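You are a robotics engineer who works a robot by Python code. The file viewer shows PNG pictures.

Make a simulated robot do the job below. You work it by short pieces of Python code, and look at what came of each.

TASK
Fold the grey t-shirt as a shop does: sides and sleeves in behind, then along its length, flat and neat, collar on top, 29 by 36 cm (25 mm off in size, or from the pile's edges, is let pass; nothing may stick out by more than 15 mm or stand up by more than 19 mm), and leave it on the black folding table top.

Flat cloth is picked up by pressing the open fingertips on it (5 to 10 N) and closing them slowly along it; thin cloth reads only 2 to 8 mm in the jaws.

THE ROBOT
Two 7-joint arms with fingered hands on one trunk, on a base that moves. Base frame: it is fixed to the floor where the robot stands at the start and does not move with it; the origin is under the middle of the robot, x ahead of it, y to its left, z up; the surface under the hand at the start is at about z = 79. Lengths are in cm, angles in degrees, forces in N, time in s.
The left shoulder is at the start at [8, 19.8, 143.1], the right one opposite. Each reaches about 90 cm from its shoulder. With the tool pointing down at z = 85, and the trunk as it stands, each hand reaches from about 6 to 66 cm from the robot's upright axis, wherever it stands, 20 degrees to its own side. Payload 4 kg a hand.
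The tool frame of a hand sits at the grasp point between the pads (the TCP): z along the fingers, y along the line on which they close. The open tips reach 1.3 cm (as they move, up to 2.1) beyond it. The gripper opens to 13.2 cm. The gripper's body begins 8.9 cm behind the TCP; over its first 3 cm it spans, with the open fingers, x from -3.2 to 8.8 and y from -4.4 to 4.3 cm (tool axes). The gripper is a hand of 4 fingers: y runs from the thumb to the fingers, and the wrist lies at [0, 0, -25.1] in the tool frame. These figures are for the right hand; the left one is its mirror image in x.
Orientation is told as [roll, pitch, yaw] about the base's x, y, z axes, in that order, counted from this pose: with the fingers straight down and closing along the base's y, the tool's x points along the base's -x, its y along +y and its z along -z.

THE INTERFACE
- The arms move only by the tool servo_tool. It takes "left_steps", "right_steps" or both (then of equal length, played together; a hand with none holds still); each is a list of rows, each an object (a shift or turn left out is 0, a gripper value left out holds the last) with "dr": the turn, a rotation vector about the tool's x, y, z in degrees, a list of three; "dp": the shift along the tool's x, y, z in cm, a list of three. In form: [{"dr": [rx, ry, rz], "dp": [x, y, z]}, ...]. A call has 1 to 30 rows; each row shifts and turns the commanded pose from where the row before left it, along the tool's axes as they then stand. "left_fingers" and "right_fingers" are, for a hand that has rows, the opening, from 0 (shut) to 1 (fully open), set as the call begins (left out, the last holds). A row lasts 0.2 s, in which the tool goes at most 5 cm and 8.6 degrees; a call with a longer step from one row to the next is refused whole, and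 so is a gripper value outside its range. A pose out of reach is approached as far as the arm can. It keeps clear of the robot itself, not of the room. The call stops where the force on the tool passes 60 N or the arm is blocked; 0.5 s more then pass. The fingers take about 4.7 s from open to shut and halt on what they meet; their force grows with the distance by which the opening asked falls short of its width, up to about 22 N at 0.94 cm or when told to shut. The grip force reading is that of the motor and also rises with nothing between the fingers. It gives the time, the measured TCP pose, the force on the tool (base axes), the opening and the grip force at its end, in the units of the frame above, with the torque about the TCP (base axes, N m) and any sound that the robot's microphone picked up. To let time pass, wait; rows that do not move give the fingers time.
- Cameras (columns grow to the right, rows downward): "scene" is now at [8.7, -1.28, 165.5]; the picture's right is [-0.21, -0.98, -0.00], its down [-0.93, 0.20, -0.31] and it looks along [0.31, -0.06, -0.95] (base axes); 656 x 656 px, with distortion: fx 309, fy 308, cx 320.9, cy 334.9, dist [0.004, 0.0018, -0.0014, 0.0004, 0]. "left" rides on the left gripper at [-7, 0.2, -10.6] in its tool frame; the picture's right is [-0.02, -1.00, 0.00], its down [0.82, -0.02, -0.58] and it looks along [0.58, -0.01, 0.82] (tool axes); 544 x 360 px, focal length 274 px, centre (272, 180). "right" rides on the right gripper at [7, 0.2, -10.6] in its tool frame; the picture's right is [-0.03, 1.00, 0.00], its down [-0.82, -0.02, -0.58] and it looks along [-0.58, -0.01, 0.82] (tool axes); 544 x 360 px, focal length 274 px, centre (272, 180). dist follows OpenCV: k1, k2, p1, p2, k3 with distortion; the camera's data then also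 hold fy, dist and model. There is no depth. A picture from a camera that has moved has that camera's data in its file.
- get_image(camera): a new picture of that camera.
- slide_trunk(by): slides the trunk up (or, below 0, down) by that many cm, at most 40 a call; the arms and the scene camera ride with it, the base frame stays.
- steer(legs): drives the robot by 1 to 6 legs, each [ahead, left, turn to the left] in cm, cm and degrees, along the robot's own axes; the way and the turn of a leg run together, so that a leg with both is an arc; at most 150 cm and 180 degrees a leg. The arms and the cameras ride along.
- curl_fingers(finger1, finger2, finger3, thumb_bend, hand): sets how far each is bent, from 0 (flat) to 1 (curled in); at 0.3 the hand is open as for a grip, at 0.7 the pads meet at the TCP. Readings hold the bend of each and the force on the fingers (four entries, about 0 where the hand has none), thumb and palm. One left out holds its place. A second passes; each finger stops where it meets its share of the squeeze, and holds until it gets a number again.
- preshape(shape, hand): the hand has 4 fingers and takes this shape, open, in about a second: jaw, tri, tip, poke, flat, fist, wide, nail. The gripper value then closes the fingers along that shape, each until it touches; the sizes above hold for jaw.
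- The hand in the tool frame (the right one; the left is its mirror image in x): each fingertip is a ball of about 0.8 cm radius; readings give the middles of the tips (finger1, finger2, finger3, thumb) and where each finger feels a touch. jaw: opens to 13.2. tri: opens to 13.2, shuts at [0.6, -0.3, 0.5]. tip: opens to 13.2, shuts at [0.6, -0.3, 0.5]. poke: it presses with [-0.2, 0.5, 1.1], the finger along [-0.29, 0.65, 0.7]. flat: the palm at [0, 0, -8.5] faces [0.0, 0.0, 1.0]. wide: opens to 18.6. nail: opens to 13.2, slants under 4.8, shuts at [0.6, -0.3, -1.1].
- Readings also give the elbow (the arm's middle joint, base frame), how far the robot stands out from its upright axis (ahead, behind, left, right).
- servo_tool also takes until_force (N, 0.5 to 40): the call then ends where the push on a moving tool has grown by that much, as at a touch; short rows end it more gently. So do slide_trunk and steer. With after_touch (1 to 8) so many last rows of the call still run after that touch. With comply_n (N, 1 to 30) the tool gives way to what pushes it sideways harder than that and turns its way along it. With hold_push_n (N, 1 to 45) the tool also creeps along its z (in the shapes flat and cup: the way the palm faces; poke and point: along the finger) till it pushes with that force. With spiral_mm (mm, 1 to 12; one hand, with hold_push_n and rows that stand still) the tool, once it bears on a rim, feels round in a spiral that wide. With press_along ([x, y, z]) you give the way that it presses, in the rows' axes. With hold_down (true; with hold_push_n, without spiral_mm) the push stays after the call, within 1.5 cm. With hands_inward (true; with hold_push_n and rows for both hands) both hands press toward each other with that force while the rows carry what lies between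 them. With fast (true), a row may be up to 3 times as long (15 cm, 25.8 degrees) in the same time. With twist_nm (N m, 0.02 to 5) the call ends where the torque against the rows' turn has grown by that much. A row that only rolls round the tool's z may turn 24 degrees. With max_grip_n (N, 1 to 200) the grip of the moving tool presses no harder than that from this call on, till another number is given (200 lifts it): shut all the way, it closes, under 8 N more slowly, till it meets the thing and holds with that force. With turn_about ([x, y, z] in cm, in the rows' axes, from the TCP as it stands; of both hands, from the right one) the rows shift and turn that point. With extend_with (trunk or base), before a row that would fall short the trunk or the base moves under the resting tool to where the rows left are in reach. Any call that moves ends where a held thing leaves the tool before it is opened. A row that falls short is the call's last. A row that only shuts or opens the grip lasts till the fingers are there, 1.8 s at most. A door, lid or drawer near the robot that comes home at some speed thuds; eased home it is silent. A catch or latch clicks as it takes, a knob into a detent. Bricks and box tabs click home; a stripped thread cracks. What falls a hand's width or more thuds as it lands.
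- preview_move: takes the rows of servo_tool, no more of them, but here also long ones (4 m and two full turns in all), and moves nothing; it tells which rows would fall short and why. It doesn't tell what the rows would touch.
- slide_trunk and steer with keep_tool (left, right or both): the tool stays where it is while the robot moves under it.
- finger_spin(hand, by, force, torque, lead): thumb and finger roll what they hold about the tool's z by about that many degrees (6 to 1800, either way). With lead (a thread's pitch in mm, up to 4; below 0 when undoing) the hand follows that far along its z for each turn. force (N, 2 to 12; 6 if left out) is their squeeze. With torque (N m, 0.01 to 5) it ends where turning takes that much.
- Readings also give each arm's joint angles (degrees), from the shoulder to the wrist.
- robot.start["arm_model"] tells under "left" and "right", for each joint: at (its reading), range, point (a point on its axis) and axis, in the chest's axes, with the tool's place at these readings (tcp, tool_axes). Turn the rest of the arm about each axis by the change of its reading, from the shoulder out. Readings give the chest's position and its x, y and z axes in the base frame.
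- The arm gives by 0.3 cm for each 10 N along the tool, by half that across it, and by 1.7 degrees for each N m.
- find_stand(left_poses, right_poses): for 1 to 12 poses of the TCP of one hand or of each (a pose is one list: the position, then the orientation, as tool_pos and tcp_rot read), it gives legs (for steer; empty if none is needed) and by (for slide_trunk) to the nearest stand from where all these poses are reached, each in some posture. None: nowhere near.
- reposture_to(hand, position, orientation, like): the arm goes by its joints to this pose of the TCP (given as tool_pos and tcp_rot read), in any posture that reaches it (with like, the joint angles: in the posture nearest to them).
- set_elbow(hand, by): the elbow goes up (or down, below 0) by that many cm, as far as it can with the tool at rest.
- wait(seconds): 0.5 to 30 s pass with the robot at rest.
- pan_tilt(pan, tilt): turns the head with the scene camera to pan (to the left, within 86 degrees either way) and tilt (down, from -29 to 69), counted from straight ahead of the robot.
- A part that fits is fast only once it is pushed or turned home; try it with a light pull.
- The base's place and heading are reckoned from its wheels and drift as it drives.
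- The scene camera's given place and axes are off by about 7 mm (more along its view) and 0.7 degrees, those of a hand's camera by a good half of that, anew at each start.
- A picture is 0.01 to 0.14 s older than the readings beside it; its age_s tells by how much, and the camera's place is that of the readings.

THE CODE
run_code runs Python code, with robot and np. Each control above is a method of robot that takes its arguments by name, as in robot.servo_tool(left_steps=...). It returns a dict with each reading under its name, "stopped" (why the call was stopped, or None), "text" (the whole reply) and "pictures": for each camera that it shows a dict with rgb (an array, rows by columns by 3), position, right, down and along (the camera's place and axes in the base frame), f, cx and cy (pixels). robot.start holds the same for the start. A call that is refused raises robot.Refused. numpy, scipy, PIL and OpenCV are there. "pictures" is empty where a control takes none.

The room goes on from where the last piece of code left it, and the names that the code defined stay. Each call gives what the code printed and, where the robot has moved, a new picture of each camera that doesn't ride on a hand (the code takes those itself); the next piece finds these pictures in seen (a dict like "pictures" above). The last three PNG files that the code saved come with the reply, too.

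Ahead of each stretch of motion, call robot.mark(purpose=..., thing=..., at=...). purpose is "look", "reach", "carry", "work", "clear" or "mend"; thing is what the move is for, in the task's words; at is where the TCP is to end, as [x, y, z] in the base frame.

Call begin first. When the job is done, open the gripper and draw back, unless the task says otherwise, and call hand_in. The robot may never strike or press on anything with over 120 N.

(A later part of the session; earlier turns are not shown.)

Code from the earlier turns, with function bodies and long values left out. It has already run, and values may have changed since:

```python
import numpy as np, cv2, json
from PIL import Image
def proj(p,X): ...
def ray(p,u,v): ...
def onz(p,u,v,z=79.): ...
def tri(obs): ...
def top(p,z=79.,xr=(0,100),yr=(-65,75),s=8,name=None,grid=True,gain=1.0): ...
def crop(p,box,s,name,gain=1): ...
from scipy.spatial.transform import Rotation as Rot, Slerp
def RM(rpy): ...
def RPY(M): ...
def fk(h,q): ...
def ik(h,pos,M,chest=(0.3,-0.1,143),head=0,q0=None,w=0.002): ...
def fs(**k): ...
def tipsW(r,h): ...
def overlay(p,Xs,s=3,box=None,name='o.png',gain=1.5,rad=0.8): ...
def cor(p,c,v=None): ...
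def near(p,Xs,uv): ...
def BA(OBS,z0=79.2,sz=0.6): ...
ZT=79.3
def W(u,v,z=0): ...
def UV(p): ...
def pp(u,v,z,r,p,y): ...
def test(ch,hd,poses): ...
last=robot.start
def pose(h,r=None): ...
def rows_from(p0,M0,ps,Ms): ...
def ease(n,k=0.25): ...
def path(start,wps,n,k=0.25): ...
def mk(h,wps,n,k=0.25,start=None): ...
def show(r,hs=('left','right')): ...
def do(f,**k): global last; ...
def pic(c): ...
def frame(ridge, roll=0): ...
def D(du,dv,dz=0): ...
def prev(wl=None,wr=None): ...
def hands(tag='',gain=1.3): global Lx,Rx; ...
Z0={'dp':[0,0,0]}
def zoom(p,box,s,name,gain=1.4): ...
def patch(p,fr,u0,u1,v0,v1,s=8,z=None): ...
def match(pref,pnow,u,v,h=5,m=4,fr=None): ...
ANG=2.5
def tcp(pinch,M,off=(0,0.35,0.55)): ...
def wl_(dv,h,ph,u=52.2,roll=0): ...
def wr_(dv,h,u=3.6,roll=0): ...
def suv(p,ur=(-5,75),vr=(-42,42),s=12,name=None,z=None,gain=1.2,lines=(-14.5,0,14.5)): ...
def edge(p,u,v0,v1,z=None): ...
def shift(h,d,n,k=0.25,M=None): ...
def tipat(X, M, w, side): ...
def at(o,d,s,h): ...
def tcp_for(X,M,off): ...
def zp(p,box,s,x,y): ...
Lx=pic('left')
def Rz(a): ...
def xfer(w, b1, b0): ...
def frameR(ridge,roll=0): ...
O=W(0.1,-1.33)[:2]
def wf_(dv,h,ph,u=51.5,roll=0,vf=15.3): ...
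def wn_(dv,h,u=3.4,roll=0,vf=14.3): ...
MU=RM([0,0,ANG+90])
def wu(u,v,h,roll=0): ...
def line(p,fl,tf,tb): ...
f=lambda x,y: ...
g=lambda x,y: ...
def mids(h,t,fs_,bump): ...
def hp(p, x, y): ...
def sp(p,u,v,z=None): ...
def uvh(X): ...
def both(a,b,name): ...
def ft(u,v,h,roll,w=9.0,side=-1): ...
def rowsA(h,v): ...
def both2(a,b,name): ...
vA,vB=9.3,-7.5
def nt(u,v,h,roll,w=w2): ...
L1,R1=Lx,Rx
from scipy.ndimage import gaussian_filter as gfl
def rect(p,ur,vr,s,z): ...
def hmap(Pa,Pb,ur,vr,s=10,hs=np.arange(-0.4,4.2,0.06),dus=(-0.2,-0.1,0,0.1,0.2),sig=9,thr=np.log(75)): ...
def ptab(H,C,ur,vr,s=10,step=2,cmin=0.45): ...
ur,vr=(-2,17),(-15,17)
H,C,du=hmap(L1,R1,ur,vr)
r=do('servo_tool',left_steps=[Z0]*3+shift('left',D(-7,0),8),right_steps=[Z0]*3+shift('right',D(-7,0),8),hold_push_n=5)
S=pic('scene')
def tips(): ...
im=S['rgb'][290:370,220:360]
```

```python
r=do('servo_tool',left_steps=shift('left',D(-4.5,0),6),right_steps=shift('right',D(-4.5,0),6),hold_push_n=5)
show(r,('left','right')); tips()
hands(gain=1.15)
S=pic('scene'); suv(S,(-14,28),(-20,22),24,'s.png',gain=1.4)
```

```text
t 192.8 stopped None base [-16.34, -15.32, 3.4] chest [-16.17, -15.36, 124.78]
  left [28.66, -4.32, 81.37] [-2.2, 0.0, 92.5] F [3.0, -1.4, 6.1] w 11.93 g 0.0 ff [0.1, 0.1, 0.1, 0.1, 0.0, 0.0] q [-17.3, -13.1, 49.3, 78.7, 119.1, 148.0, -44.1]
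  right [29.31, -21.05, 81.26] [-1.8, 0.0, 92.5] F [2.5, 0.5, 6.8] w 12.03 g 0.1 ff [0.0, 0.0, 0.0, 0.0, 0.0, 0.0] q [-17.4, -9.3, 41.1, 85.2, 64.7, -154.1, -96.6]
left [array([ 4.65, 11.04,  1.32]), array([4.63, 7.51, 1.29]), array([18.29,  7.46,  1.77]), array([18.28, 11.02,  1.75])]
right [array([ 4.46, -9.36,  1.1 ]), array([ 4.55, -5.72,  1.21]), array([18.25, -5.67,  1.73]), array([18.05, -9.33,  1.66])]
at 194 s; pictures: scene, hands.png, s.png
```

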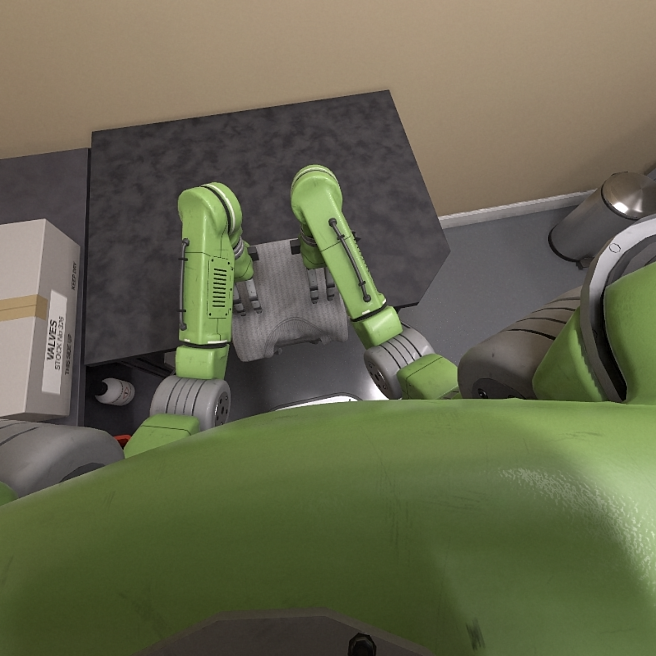

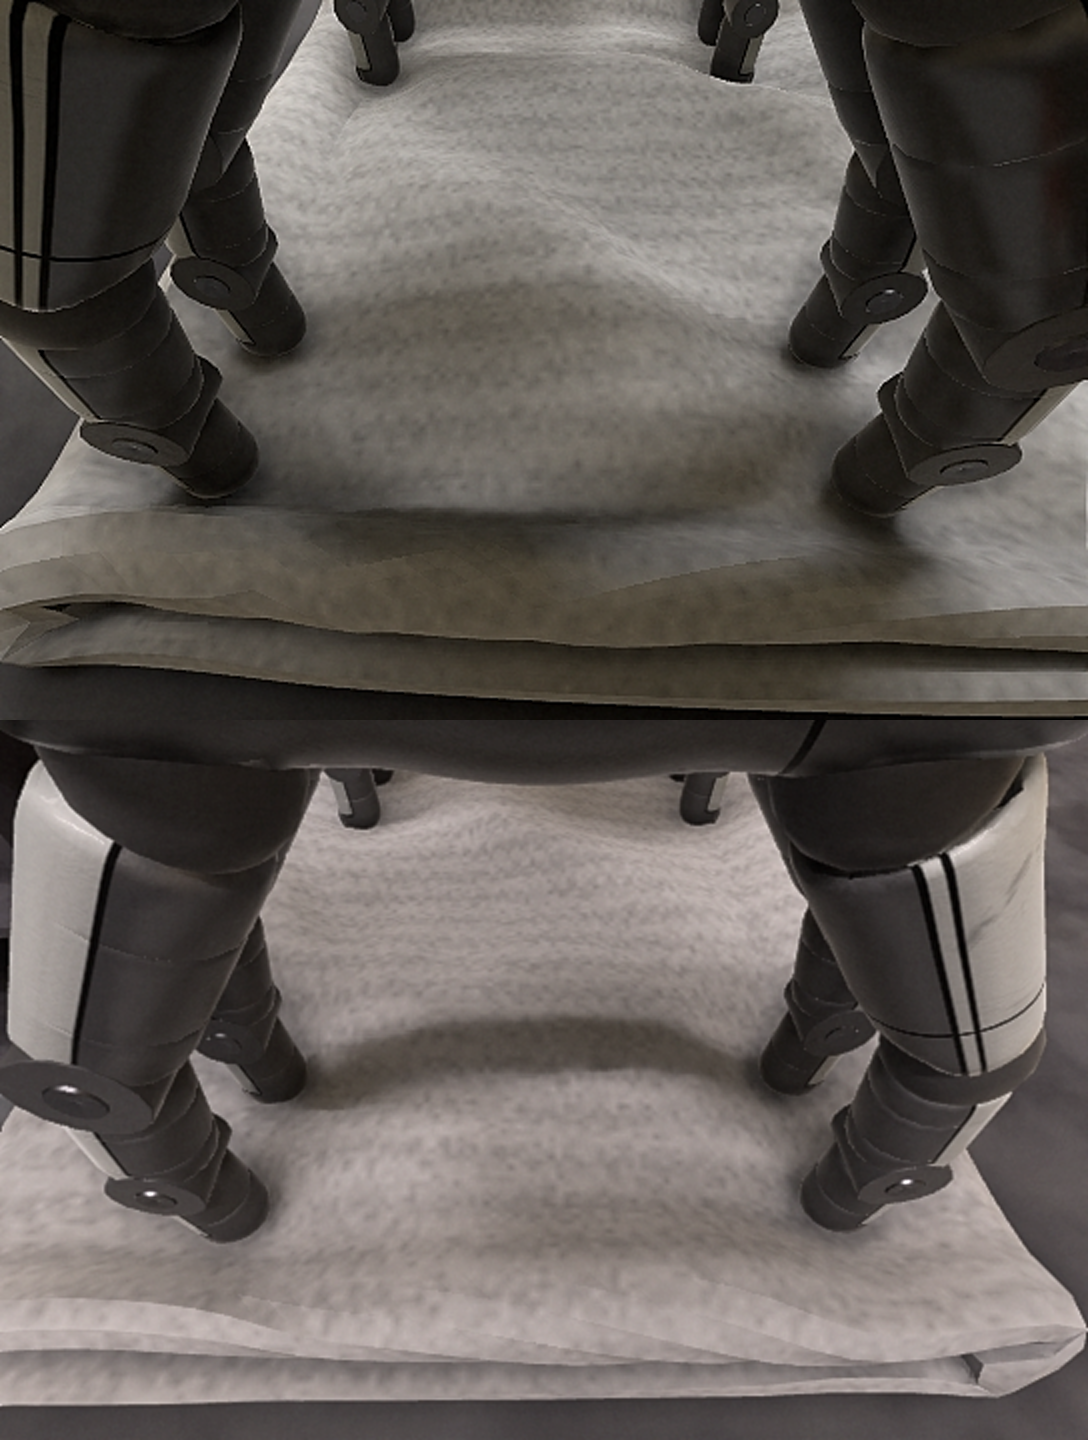

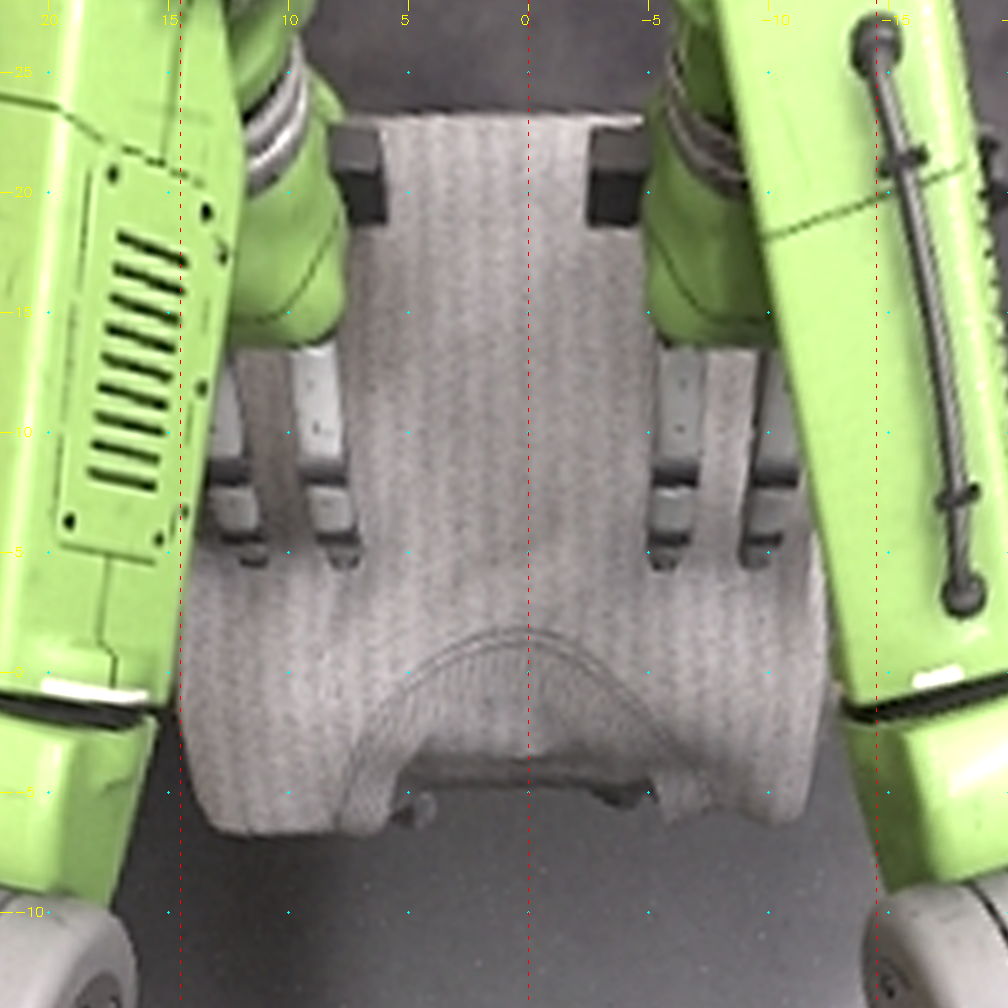

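```python
def rk(h):
    p,M=pose(h); p1=p+D(-2.2,0)
    M2=Rot.from_rotvec(D(0,-1)*np.radians(-1.0)).as_matrix()@MU
    return mk(h,[(p1,M)],4)+mk(h,[(p1,M2)],4,start=(p1,M))
r=do('servo_tool',left_steps=rk('left'),right_steps=rk('right'),hold_push_n=5)
show(r,('left','right')); tips()
S=pic('scene'); suv(S,(-14,28),(-20,22),24,'s0.png',gain=1.4)
robot.mark(purpose='carry',thing='grey t-shirt: slide the folded pile fully onto the black table top',at=[float(x) for x in np.round(W(29,0.9,ZT+2.1),1)])
r=do('servo_tool',left_steps=shift('left',D(20,0),20),right_steps=shift('right',D(20,0),20),hold_push_n=5)
show(r,('left','right')); tips()
hands(gain=1.15)
S=pic('scene'); suv(S,(-4,46),(-22,24),22,'s.png',gain=1.3)
```

```text
t 195.8 stopped None base [-16.34, -15.32, 3.4] chest [-16.2, -15.36, 124.77]
  left [26.37, -4.43, 81.35] [0.6, -0.3, 92.4] F [1.1, -2.4, 4.7] w 11.97 g 0.0 ff [0.0, 0.0, 0.0, 0.0, 0.0, 0.0] q [-18.0, -17.3, 53.8, 77.6, 115.6, 152.8, -47.3]
  right [27.07, -21.14, 81.26] [0.4, 0.1, 92.6] F [-0.3, 0.2, 3.8] w 11.89 g 0.0 ff [0.1, 0.0, 0.0, 0.0, 0.0, 0.1] q [-18.1, -14.3, 46.9, 83.5, 68.8, -157.9, -92.4]
left [array([ 2.29, 11.05,  1.54]), array([2.31, 7.52, 1.59]), array([16.04,  7.45,  1.47]), array([16.01, 11.16,  1.5 ])]
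right [array([ 2.31, -9.28,  1.53]), array([ 2.28, -5.72,  1.46]), array([15.99, -5.65,  1.46]), array([15.91, -9.39,  1.4 ])]
t 200.8 stopped None base [-16.34, -15.32, 3.4] chest [-16.11, -15.36, 124.77]
  left [46.39, -3.55, 81.2] [0.5, -0.3, 92.5] F [-3.7, -1.5, 4.5] w 11.97 g 0.0 ff [0.0, 0.0, 0.1, 0.1, 0.0, 0.0] q [-12.0, 36.4, 19.6, 43.8, 136.1, 124.7, -32.6]
  right [47.01, -20.26, 81.22] [0.4, 0.1, 92.6] F [-1.5, 1.5, 4.5] w 11.99 g 0.0 ff [0.0, 0.0, 0.0, 0.1, 0.0, 0.0] q [-11.5, 37.0, 14.3, 50.6, 45.8, -128.1, -122.0]
left [array([22.43, 11.05,  1.49]), array([22.35,  7.51,  1.43]), array([36.  ,  7.48,  1.4 ]), array([36.05, 11.18,  1.36])]
right [array([22.27, -9.27,  1.49]), array([22.24, -5.71,  1.42]), array([35.95, -5.64,  1.42]), array([35.87, -9.38,  1.36])]
at 201 s; pictures: scene, s0.png, hands.png, s.png
```

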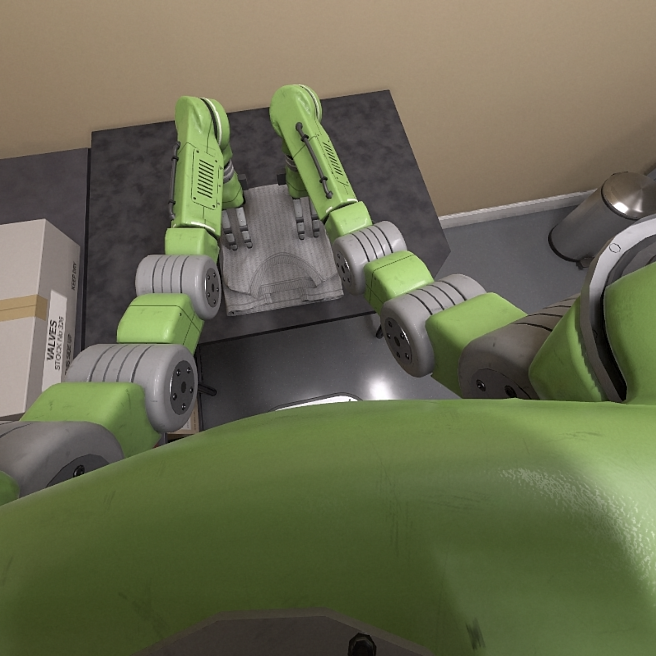

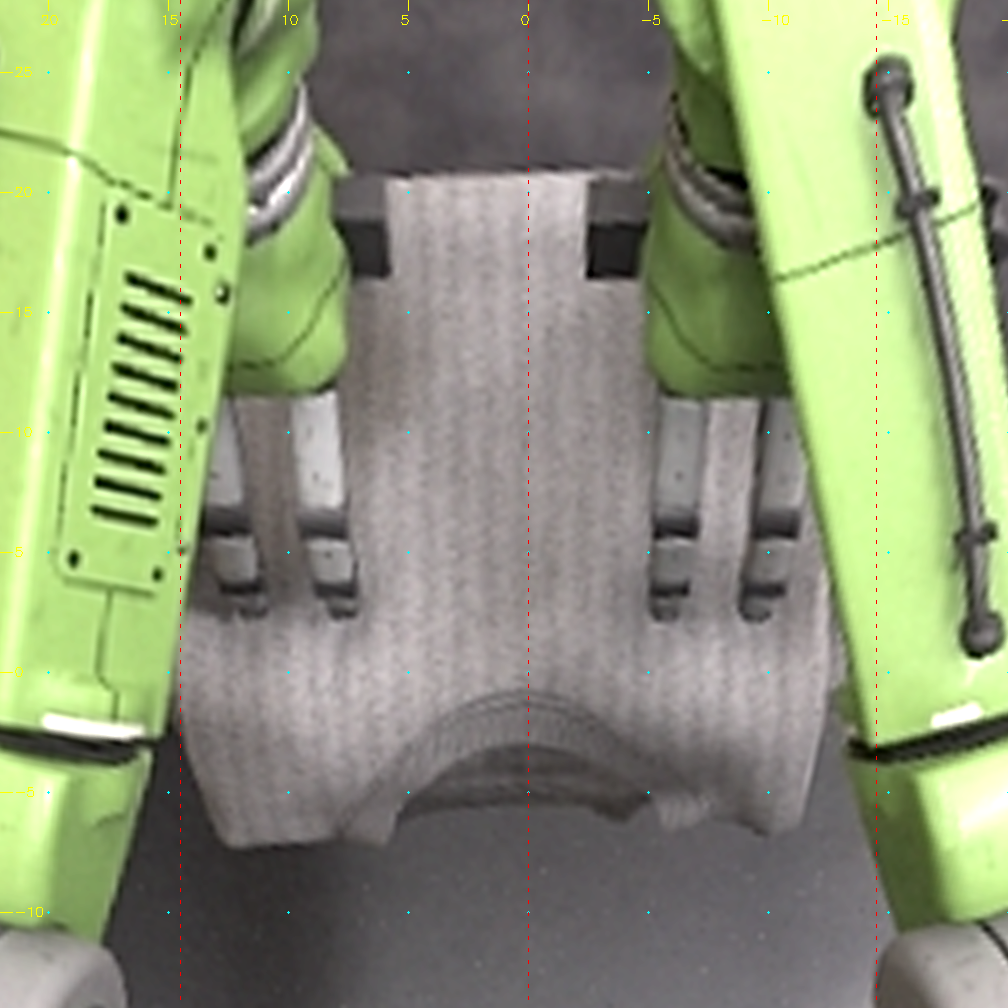

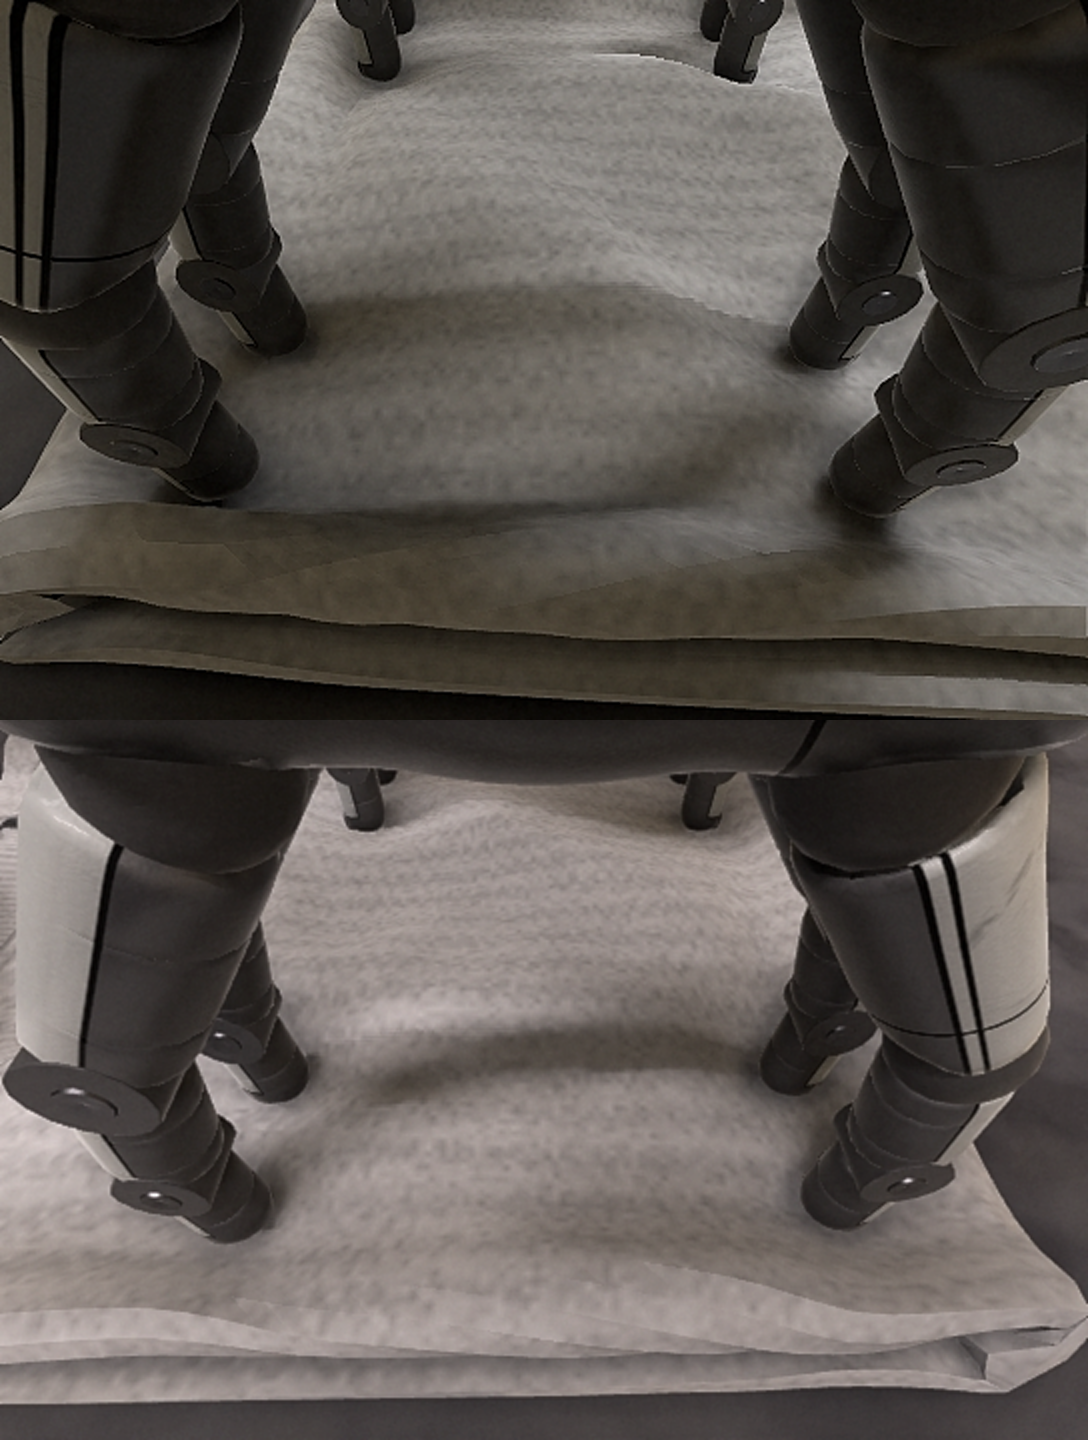

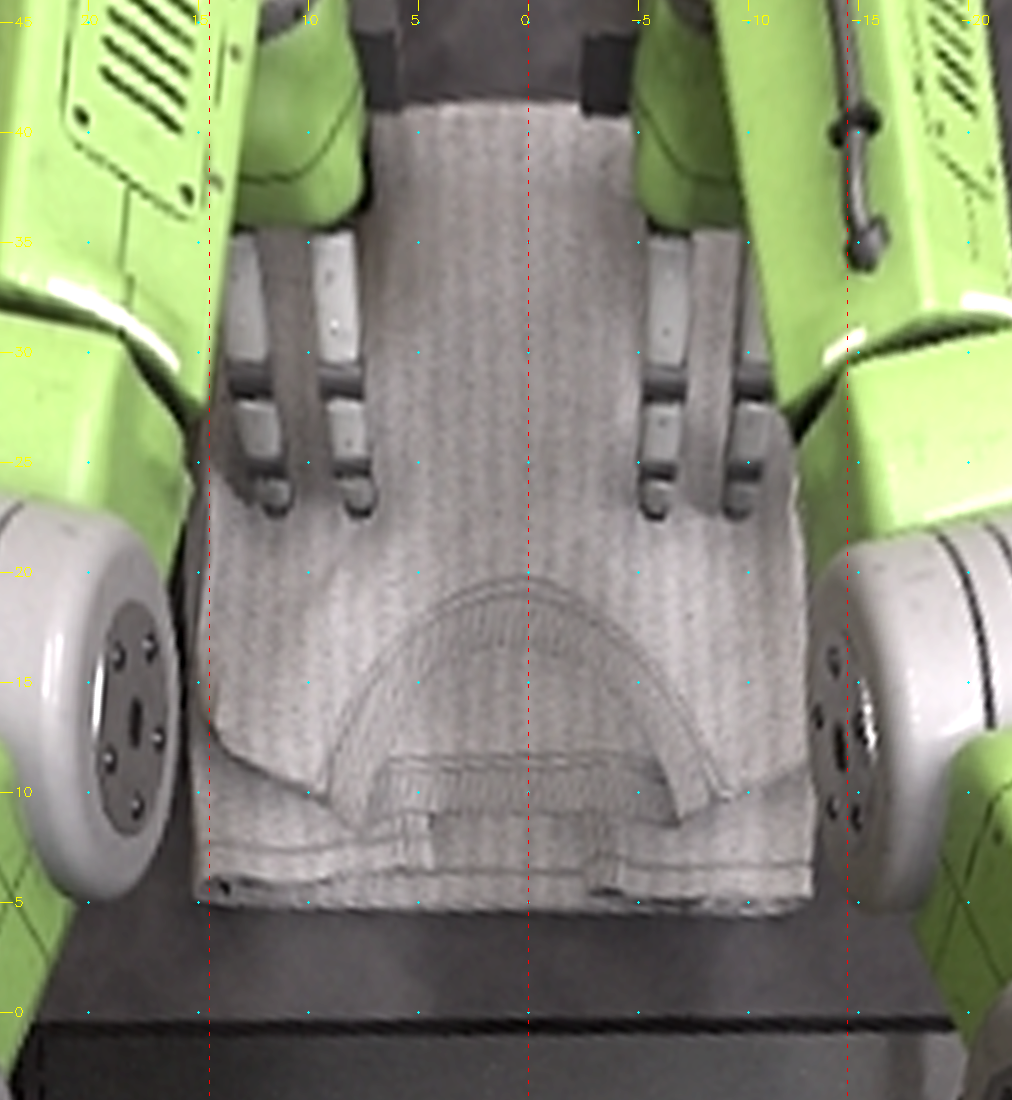

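```python
robot.mark(purpose='clear',thing='grey t-shirt: lift off the pile',at=[float(x) for x in np.round(W(12,0.9,ZT+9),1)])
def tc(u,v,h,roll):
    return (W(u,v,ZT+h),Rot.from_rotvec(D(0,-1)*np.radians(roll)).as_matrix()@MU)
r=do('servo_tool',left_steps=mk('left',[tc(29.1,9.3,5,1),tc(28,10.0,8.5,8)],5),right_steps=mk('right',[tc(29.1,-7.5,5,1),tc(28,-8.2,8.5,8)],5))
hands(gain=1.15); L1,R1=Lx,Rx; Image.open('hands.png').save('hands1.png')
r=do('servo_tool',left_steps=mk('left',[tc(11,11.5,9,16)],7),right_steps=mk('right',[tc(11,-9.7,9,16)],7))
show(r,('left','right'))
hands(gain=1.15); L2,R2=Lx,Rx
S=pic('scene'); suv(S,(-4,46),(-22,24),22,'s.png',gain=1.3)
```

```text
t 204.6 stopped None base [-16.34, -15.32, 3.4] chest [-16.16, -15.36, 124.77]
  left [28.19, -2.15, 88.25] [-15.9, 0.2, 92.5] F [0.9, 0.5, -0.2] w 11.89 g 0.1 ff [0.0, 0.0, 0.0, 0.1, 0.1, 0.0] q [-16.6, -23.8, 54.9, 96.0, 117.3, 145.7, -44.8]
  right [29.08, -23.32, 88.33] [-16.0, 0.3, 92.5] F [0.6, -0.2, 1.2] w 11.95 g 0.1 ff [0.0, 0.1, 0.1, 0.0, 0.1, 0.0] q [-17.5, -20.8, 49.7, 100.2, 56.6, -150.6, -102.4]
at 205 s; pictures: scene, hands1.png, hands.png, s.png
```

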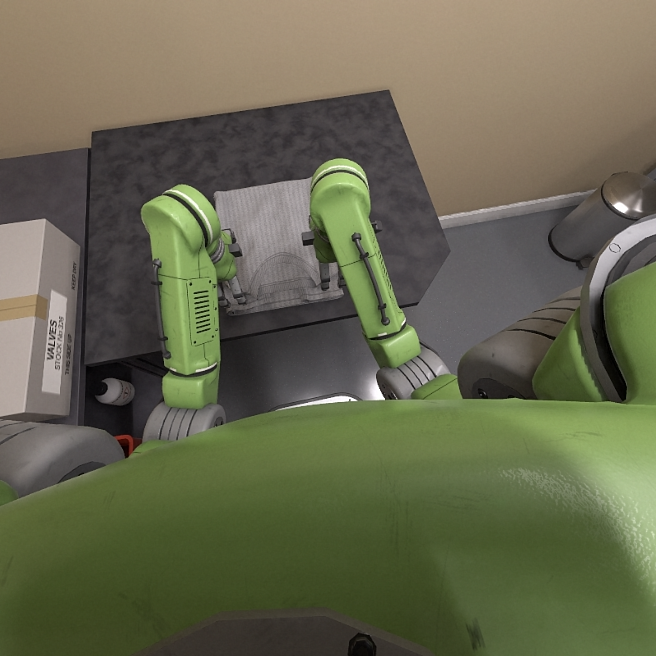

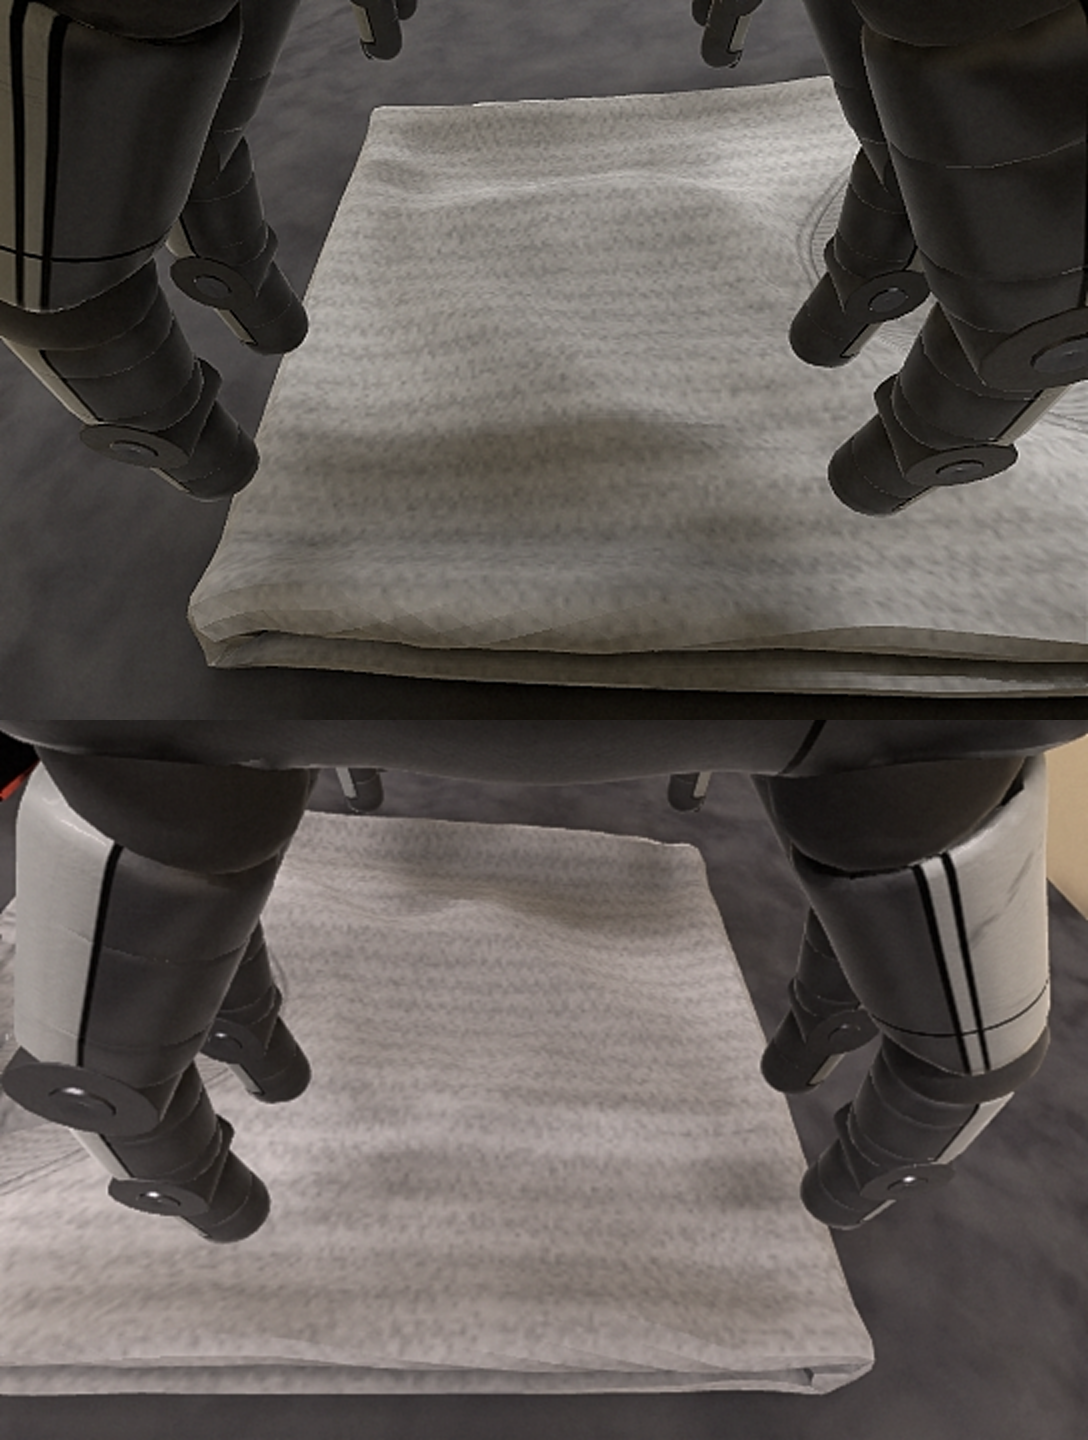

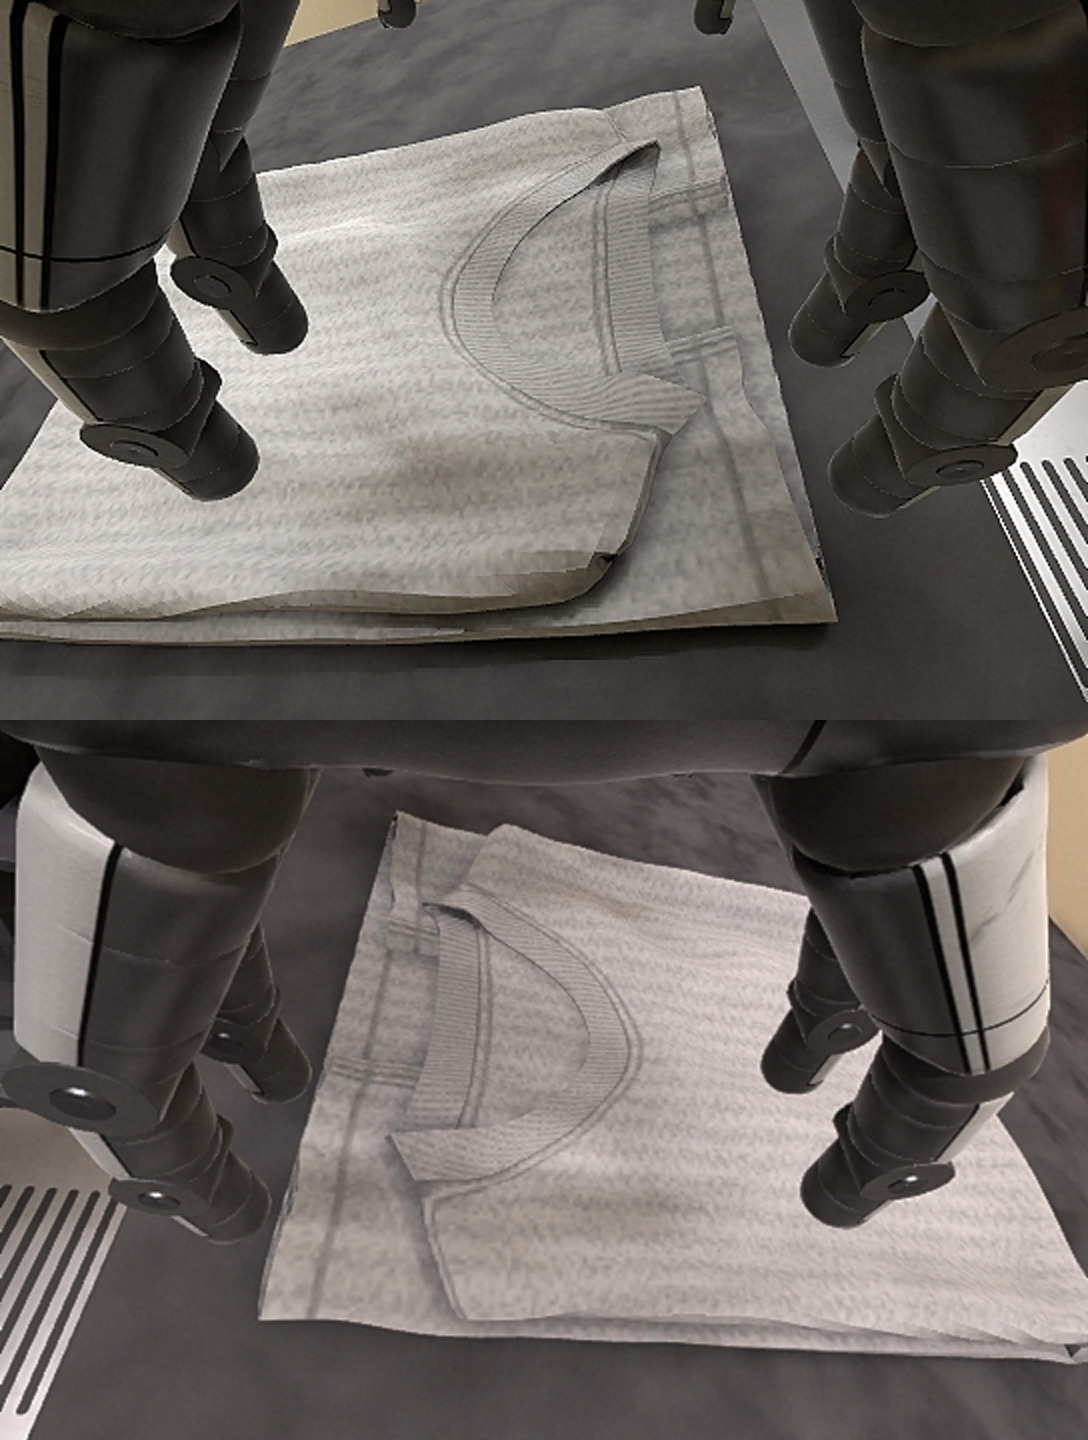

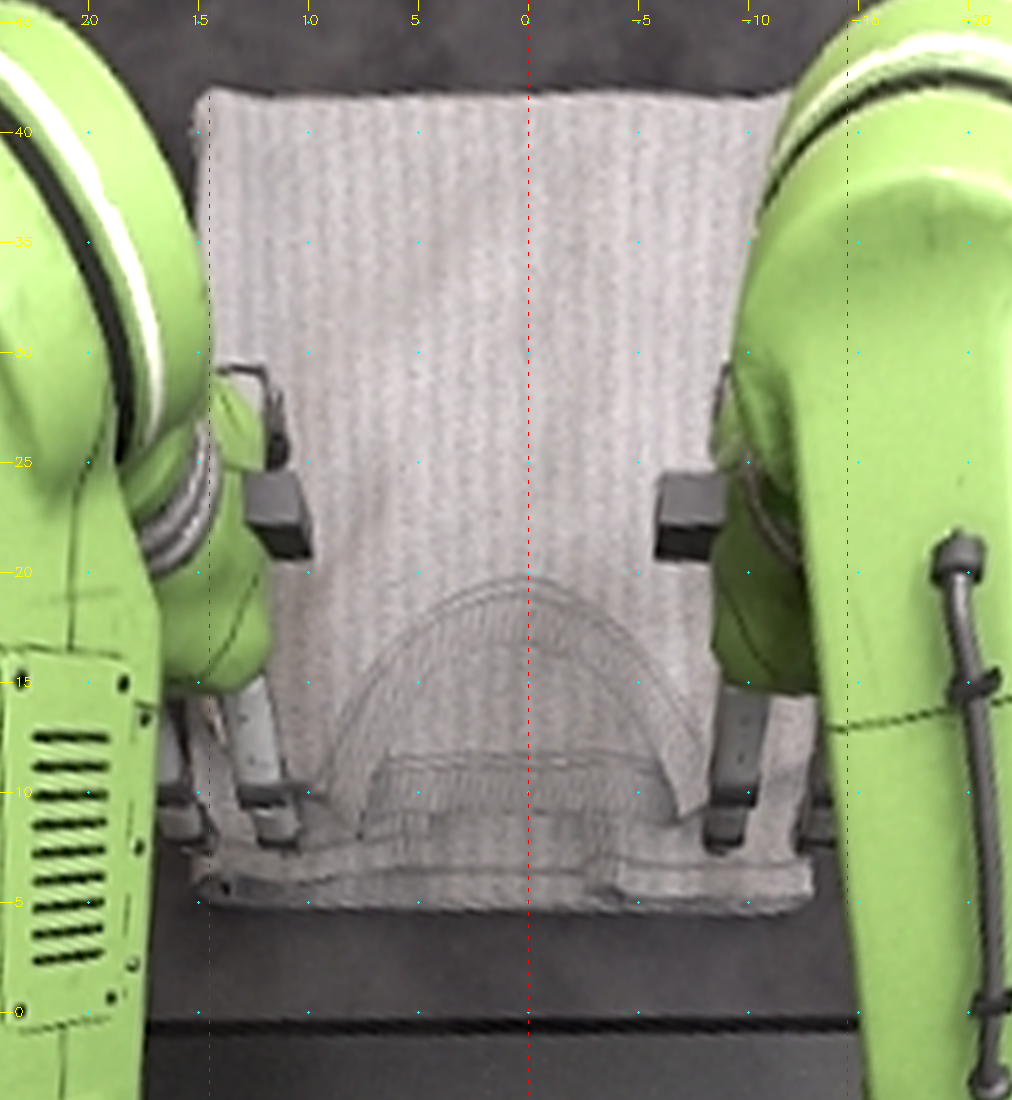

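```python
def b3(Pa,a,Pb,b,name):
    X,e=tri([hp(Pa,*a),hp(Pb,*b)]); print(name,uvh(X)+[0,0,0.2],e)
b3(L2,(705,397),R2,(422,906),'left collar tip')
b3(L2,(659,143),R2,(389,1135),'right collar tip')
b3(L2,(662,435),R2,(462,886),'left collar/shoulder seam')
b3(L2,(626,146),R2,(424,1200),'right collar/shoulder seam')
b3(L2,(612,556),R2,(500,826),'left shoulder corner')
b3(L2,(603,110),R2,(466,1317),'right shoulder corner')
b3(L2,(836,621),R2,(398,811),'left hem corner')
b3(L2,(699,87),R2,(259,1319),'right hem corner')
b3(L2,(492,300),R2,(588,1035),'front neck')
b3(L2,(653,255),R2,(437,1020),'back neck')
b3(L1,(188,610),R1,(697,846),'left fold corner')
b3(L1,(372,109),R1,(874,1360),'right fold corner')
print('hem L',[UV(onz(*hp(L2,x,y),79.3)) for x,y in ((718,140),(740,230),(775,370),(808,500))])
print('hem R',[UV(onz(*hp(R2,x,y),79.3)) for x,y in ((372,890),(342,1000),(305,1130),(275,1240))])
print('Ledge',[UV(onz(*hp(L1,x,y),79.2)) for x,y in ((210,666),(420,678),(700,691),(1000,697))],[UV(onz(*hp(L2,x,y),79.2)) for x,y in ((200,645),(500,638),(830,622))])
print('Redge',[UV(onz(*hp(R1,x,y),79.2)) for x,y in ((825,1394),(500,1394),(100,1393))],[UV(onz(*hp(R2,x,y),79.2)) for x,y in ((900,1356),(500,1337),(265,1320))])
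for Pa,Pb,ur in ((L1,R1,(16,42)),(L2,R2,(4,26))):
    H,C,du=hmap(Pa,Pb,ur,(-15,17),hs=np.arange(0.0,3.8,0.05),sig=10); print('du',du); ptab(H,C,ur,(-15,17),cmin=0.4)
```

```text
left collar tip [7.42 7.47 1.06] [array([ 1.1, -0.1]), array([0.7, 0.2])]
right collar tip [ 7.58 -6.72  2.07] [array([ 0.9, -0.2]), array([1.3, 0.2])]
left collar/shoulder seam [9.19 9.09 1.63] [array([ 3. , -0.2]), array([1.9, 0.4])]
right collar/shoulder seam [ 9.18 -8.6   1.05] [array([ 0.1, -0. ]), array([0.2, 0. ])]
left shoulder corner [10.89 13.42  3.01] [array([3.3, 0. ]), array([1.7, 0.2])]
right shoulder corner [ 10.57 -12.47   1.17] [array([ 2.8, -0.2]), array([5.1, 0.1])]
left hem corner [ 5.18 14.99  1.51] [array([ 2.6, -0.1]), array([1.1, 0.5])]
right hem corner [  4.8  -12.69   0.97] [array([ 0.2, -0.1]), array([0.3, 0. ])]
front neck [16.18  0.72  0.82] [array([0.4, 0. ]), array([ 0.4, -0. ])]
back neck [ 8.72 -0.12  1.05] [array([ 2.4, -0.3]), array([2.4, 0.4])]
left fold corner [38.51 13.69  3.45] [array([0.5, 0.1]), array([ 0.2, -0.1])]
right fold corner [ 38.95 -12.6    2.79] [array([-0.6, -0.3]), array([-1.2,  0.1])]
hem L [array([ 4.41, -8.57]), array([ 4.53, -1.57]), array([4.64, 6.15]), array([ 4.7 , 11.21])]
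hem R [array([4.79, 9.  ]), array([4.71, 0.88]), array([ 4.59, -5.88]), array([  4.56, -10.09])]
Ledge [array([39.62, 14.71]), array([32.67, 14.95]), array([24.47, 15.16]), array([16.7 , 15.17])] [array([26.9 , 15.08]), array([14.96, 15.03]), array([ 4.95, 14.78])]
Redge [array([ 38.68, -13.19]), array([ 27.94, -13.02]), array([ 16.62, -12.82])] [array([ 28.93, -13.1 ]), array([ 12.26, -12.83]), array([  4.85, -12.54])]
du 0.1
   u\v   16   14   12   10    8    6    4    2    0   -2   -4   -6   -8  -10  -12  -14
 41.0     .    .    .    .    .    .    .    .    .    .    .    .    .    .    .    .
 39.0     .    .    .  1.1    .  1.7  1.8    .    .    .  1.4    .    .    .    .    .
 37.0     .    .    .    .    .    .    .    .    .    .    .    .    .    .    .    .
 35.0     .    .    .  1.9    .  1.6    .    .  2.1    .    .    .    .    .    .    .
 33.0     .    .    .  1.7  1.7  1.7    .    .  2.0    .  2.6    .  1.7    .    .    .
 31.0     .    .    .  1.7  3.6    .    .    .  1.9    .  2.7    .  1.6    .    .    .
 29.0     .    .    .  1.8    .    .    .    .    .    .  3.6  2.9  1.6    .    .    .
 27.0     .    .    .    .    .    .    .  1.8  1.8    .  3.7  2.3  1.6  0.2    .    .
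 25.0     .    .    .    .    .    .    .  1.7  1.7    .    .  2.3  1.6  0.2    .    .
 23.0     .    .    .    .    .    .    .  1.7    .    .    .  3.5  1.6    .    .    .
 21.0     .    .  1.7  1.8  3.0    .    .  1.8    .    .    .  1.6  1.7    .  1.9    .
 19.0     .    .  1.9    .    .    .    .    .    .    .    .    .    .    .  1.9    .
 17.0     .    .  1.9    .    .    .    .    .    .    .    .    .    .  1.9  1.9    .
du 0.1
   u\v   16   14   12   10    8    6    4    2    0   -2   -4   -6   -8  -10  -12  -14
 25.0     .  3.0    .    .    .    .    .  1.5    .    .  3.5    .  1.5    .    .    .
 23.0     .  2.9    .  1.1    .    .    .  1.6  1.6    .    .    .  1.5    .  1.9    .
 21.0     .    .  1.1  1.7  2.3  2.3    .    .    .    .    .  1.5  1.6    .  1.9    .
 19.0     .    .  1.7  1.7  2.3  2.3    .  1.1  1.2    .    .  1.6  1.6    .    .    .
 17.0     .    .    .    .  2.3    .    .  1.2  1.2  1.4  1.6  1.6  1.6    .  1.9    .
 15.0     .    .    .    .    .    .    .  0.6  0.6    .  1.6  1.6  1.6    .  1.9    .
 13.0     .    .    .  2.0    .    .  0.6  0.6  0.7  0.7    .  1.4    .    .  1.9    .
 11.0     .    .    .    .    .    .  0.7  0.6  0.6  0.7  1.4    .    .    .    .    .
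  9.0     .    .    .    .    .    .  0.7  0.4  0.9  0.9  1.4    .    .  0.8    .    .
  7.0     .  1.6  1.1  0.9  0.9    .    .  0.4  0.4  0.4  3.4  1.5  0.8  0.8  0.9    .
  5.0     .    .    .  1.0  1.1  1.1  0.5  0.4  0.4  0.4    .  0.9  0.9  0.9    .    .
at 205 s; pictures: none, as the robot has not moved
```

```python
def prof(P,v0,cols,half,rng,name):
    # silhouette of the far side edge against the dark table, put on the plane v=v0
    g=P['rgb'].mean(2)[::-1,::-1]; out=[]
    for x in cols:
        c=gfl(g[rng[0]:rng[1],x-1:x+2].mean(1),0.6); d=np.diff(c); i=int(np.argmax(d))
        if 0<i<len(d)-1: i=i+0.5*(d[i-1]-d[i+1])/(d[i-1]-2*d[i]+d[i+1])
        y=rng[0]+i+0.5; dr=ray(P,543-x,359-y); o=P['position']; n=D(0,1)
        t=(W(0,v0,0)-o)@n/(dr@n); X=o+t*dr; out.append((round(float(UV(X)[0]),1),round(float(X[2]-79.1),2)))
    print(name,out)
prof(R1,13.9,range(160,350,12),0,(42,75),'left edge from R1')
prof(R2,13.7,range(246,400,12),0,(46,95),'left edge from R2')
prof(L1,-12.2,range(190,415,14),0,(34,62),'right edge from L1')
prof(L2,-11.8,range(134,350,14),0,(38,95),'right edge from L2')
for Pa,Pb,vr in ((L1,L2,(3,17)),(R1,R2,(-15,-1))):
    ur=(8,38); H,C,du=hmap(Pa,Pb,ur,vr,hs=np.arange(0.0,3.8,0.05),sig=6,dus=(0,),thr=np.log(55)); ptab(H,C,ur,vr,step=1,cmin=0.55)
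zoom(L2,(240,180,430,330),6,'zl.png',1.3); zoom(R2,(120,190,310,320),6,'zr.png',1.3); zoom(R2,(180,35,330,130),7,'zr2.png',1.3)
```

```text
left edge from R1 [(17.8, 2.87), (19.0, 2.87), (20.3, 2.94), (21.5, 3.01), (22.8, 3.13), (24.1, 3.19), (25.4, 3.22), (26.7, 3.27), (28.0, 3.42), (29.3, 3.47), (30.6, 3.52), (32.0, 3.55), (33.4, 3.5), (34.7, 3.53), (36.2, 3.38), (37.6, 3.42)]
left edge from R2 [(10.7, 2.5), (12.0, 3.15), (13.5, 2.94), (15.0, 2.86), (16.5, 2.87), (18.1, 2.86), (19.7, 2.88), (21.2, 3.02), (22.8, 3.16), (24.5, 3.18), (26.1, 3.3), (27.8, 3.39), (29.6, 3.47)]
right edge from L1 [(38.3, 3.17), (36.7, 3.02), (35.2, 2.86), (33.6, 2.71), (32.1, 2.74), (30.5, 2.68), (29.0, 2.53), (27.5, 2.46), (26.0, 2.32), (24.5, 2.32), (23.0, 2.19), (21.5, 2.14), (20.1, 2.17), (18.6, 2.13), (17.2, 2.09), (15.8, 2.18), (14.4, 2.2)]
right edge from L2 [(31.7, 2.86), (29.6, 2.77), (27.7, 2.59), (25.8, 2.51), (23.9, 2.44), (22.0, 2.3), (20.2, 2.31), (18.4, 2.26), (16.6, 2.31), (14.9, 2.38), (13.2, 2.24), (11.6, 2.03), (10.1, 1.62), (8.5, 1.72), (6.9, 1.76), (5.4, 1.6)]
   u\v   16   15   14   13   12   11   10    9    8    7    6    5    4
 37.0     .    .    .  0.2    .    .    .  2.3  2.3  2.2    .    .    .
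 36.0     .    .    .  0.9    .  1.8  1.9  1.9  1.9  2.9    .    .    .
 35.0     .    .    .  1.4  1.9  1.8  1.8  1.8  2.9    .    .    .    .
 34.0     .    .    .  2.2  2.2  1.8  1.7  1.7    .    .    .    .    .
 33.0     .    .  2.9  2.9  2.2  1.6  1.6  1.6    .    .    .    .    .
 32.0     .    .  3.4  3.4  2.2  1.6  1.6    .    .    .    .    .    .
 31.0     .    .  3.9  3.4  2.7  1.6  1.6    .    .    .    .    .    .
 30.0     .    .  3.9  1.4  1.8  1.7  1.6    .    .    .    .    .    .
 29.0     .    .  3.9  2.2  1.5  1.6    .    .    .    .    .    .    .
 28.0     .    .  3.3  3.3  2.2  1.7    .    .    .    .    .    .    .
 27.0     .    .  3.2  2.7  1.8  1.7    .    .    .    .    .  2.8  2.2
 26.0     .    .  3.2  3.1  1.8  1.7    .    .    .  2.4  2.6    .  2.2
 25.0     .    .  3.1  1.2  1.7  1.6  1.7    .    .  3.0  2.5  2.4    .
 24.0     .    .  3.2  1.9  0.5  1.6    .    .    .    .  2.3  2.3    .
 23.0     .    .    .    .  1.6  1.6  0.5    .    .    .  2.3  2.3  1.7
 22.0     .    .  3.9  2.3  1.7  1.6  1.8  1.8  1.7  1.7  2.3  2.3  1.8
 21.0     .    .  2.8  2.3  1.7  1.7  1.8  1.8  1.7  1.7  2.3    .    .
 20.0     .    .  3.7  2.3  1.7  1.7    .    .  1.9    .    .    .    .
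 19.0     .    .  3.7  2.4  1.8    .    .    .    .    .    .    .    .
 18.0     .    .  3.7  2.4  1.8    .    .    .    .    .    .    .    .
 17.0     .    .  2.5  1.1  1.8  1.8    .    .    .    .    .    .    .
 16.0     .    .  1.4  1.9  1.9  1.9    .    .    .    .    .    .    .
 15.0     .    .    .    .  1.9    .    .    .    .    .    .    .    .
 14.0     .    .    .    .    .    .    .    .    .    .    .    .    .
 13.0     .    .    .    .    .    .    .    .    .    .    .    .    .
 12.0     .    .    .    .    .    .    .    .    .    .    .    .    .
 11.0     .    .    .    .    .    .    .    .    .    .    .    .    .
 10.0     .    .    .    .    .    .    .    .    .    .    .    .    .
  9.0     .    .    .    .    .    .    .    .    .    .    .    .    .
   u\v   -2   -3   -4   -5   -6   -7   -8   -9  -10  -11  -12  -13  -14
 37.0     .    .  2.6  2.5  2.4    .  2.2  1.9  1.9  2.0  1.0    .    .
 36.0     .    .    .  3.3  1.9  1.8  1.7  1.6  1.5  2.1  1.4    .    .
 35.0     .    .    .    .  2.6  1.7  1.5  1.4  1.4  2.2  2.4    .    .
 34.0     .    .    .    .    .  1.5  1.4  1.4  1.5  2.1  2.0    .    .
 33.0     .    .    .    .    .    .  1.4  1.4  1.6    .  1.8  0.4    .
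 32.0     .    .    .    .    .    .  1.4  1.4  1.6  2.5  1.9  0.4    .
 31.0     .    .    .    .    .    .    .  1.4  1.5  1.9  1.9  0.5    .
 30.0     .    .    .    .    .    .    .  1.4  1.5  2.5  1.8  0.5    .
 29.0     .    .    .    .    .    .    .  1.4  1.5  2.4  2.5  3.0    .
 28.0     .    .    .    .    .    .  0.3  0.8  1.5  2.3  2.4    .    .
 27.0   0.7    .    .    .    .    .  0.2  1.4  1.6  2.2  1.6    .    .
 26.0     .  2.1  2.6    .    .    .    .  1.4  1.7  0.9  2.2  0.2    .
 25.0     .  2.6  2.6  2.6    .    .  1.4  1.4  1.6  2.1  2.2  2.3    .
 24.0   1.2    .  4.0    .  3.6  1.4  1.4  1.4  1.5  2.1  1.4  1.3    .
 23.0   1.7  2.4    .    .  1.5  1.4  1.4  1.4  1.4  2.0  1.5  0.8    .
 22.0   1.8  2.4    .  2.1  1.4  1.4  1.4  1.4  1.4  0.8  1.5  1.4    .
 21.0     .    .    .  1.4  1.4  1.4  1.4  1.4  1.5  1.1  1.1  1.4    .
 20.0     .    .    .  1.5  1.4    .    .    .  1.6  2.1  0.4  0.5    .
 19.0     .    .    .    .    .    .    .    .    .  0.9  0.9  0.8    .
 18.0     .    .    .    .    .    .    .    .  1.7  0.2  0.3    .    .
 17.0     .    .    .    .    .    .    .    .  1.7  0.2  0.2  0.2    .
 16.0     .    .    .    .    .    .    .    .  1.7  0.9  0.2  0.2    .
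 15.0     .    .    .    .    .  2.2    .  1.7  1.7  1.5  0.2    .    .
 14.0     .    .    .    .    .  1.6    .    .    .    .    .    .    .
 13.0     .    .    .    .  1.6    .    .    .    .    .    .    .    .
 12.0     .    .    .    .    .    .    .    .    .    .    .    .    .
 11.0     .    .    .    .    .    .    .    .    .    .    .    .    .
 10.0     .    .    .    .    .    .    .    .    .    .    .    .    .
  9.0     .    .    .    .    .    .    .    .    .    .    .    .    .
at 205 s; pictures: zl.png, zr.png, zr2.png
```

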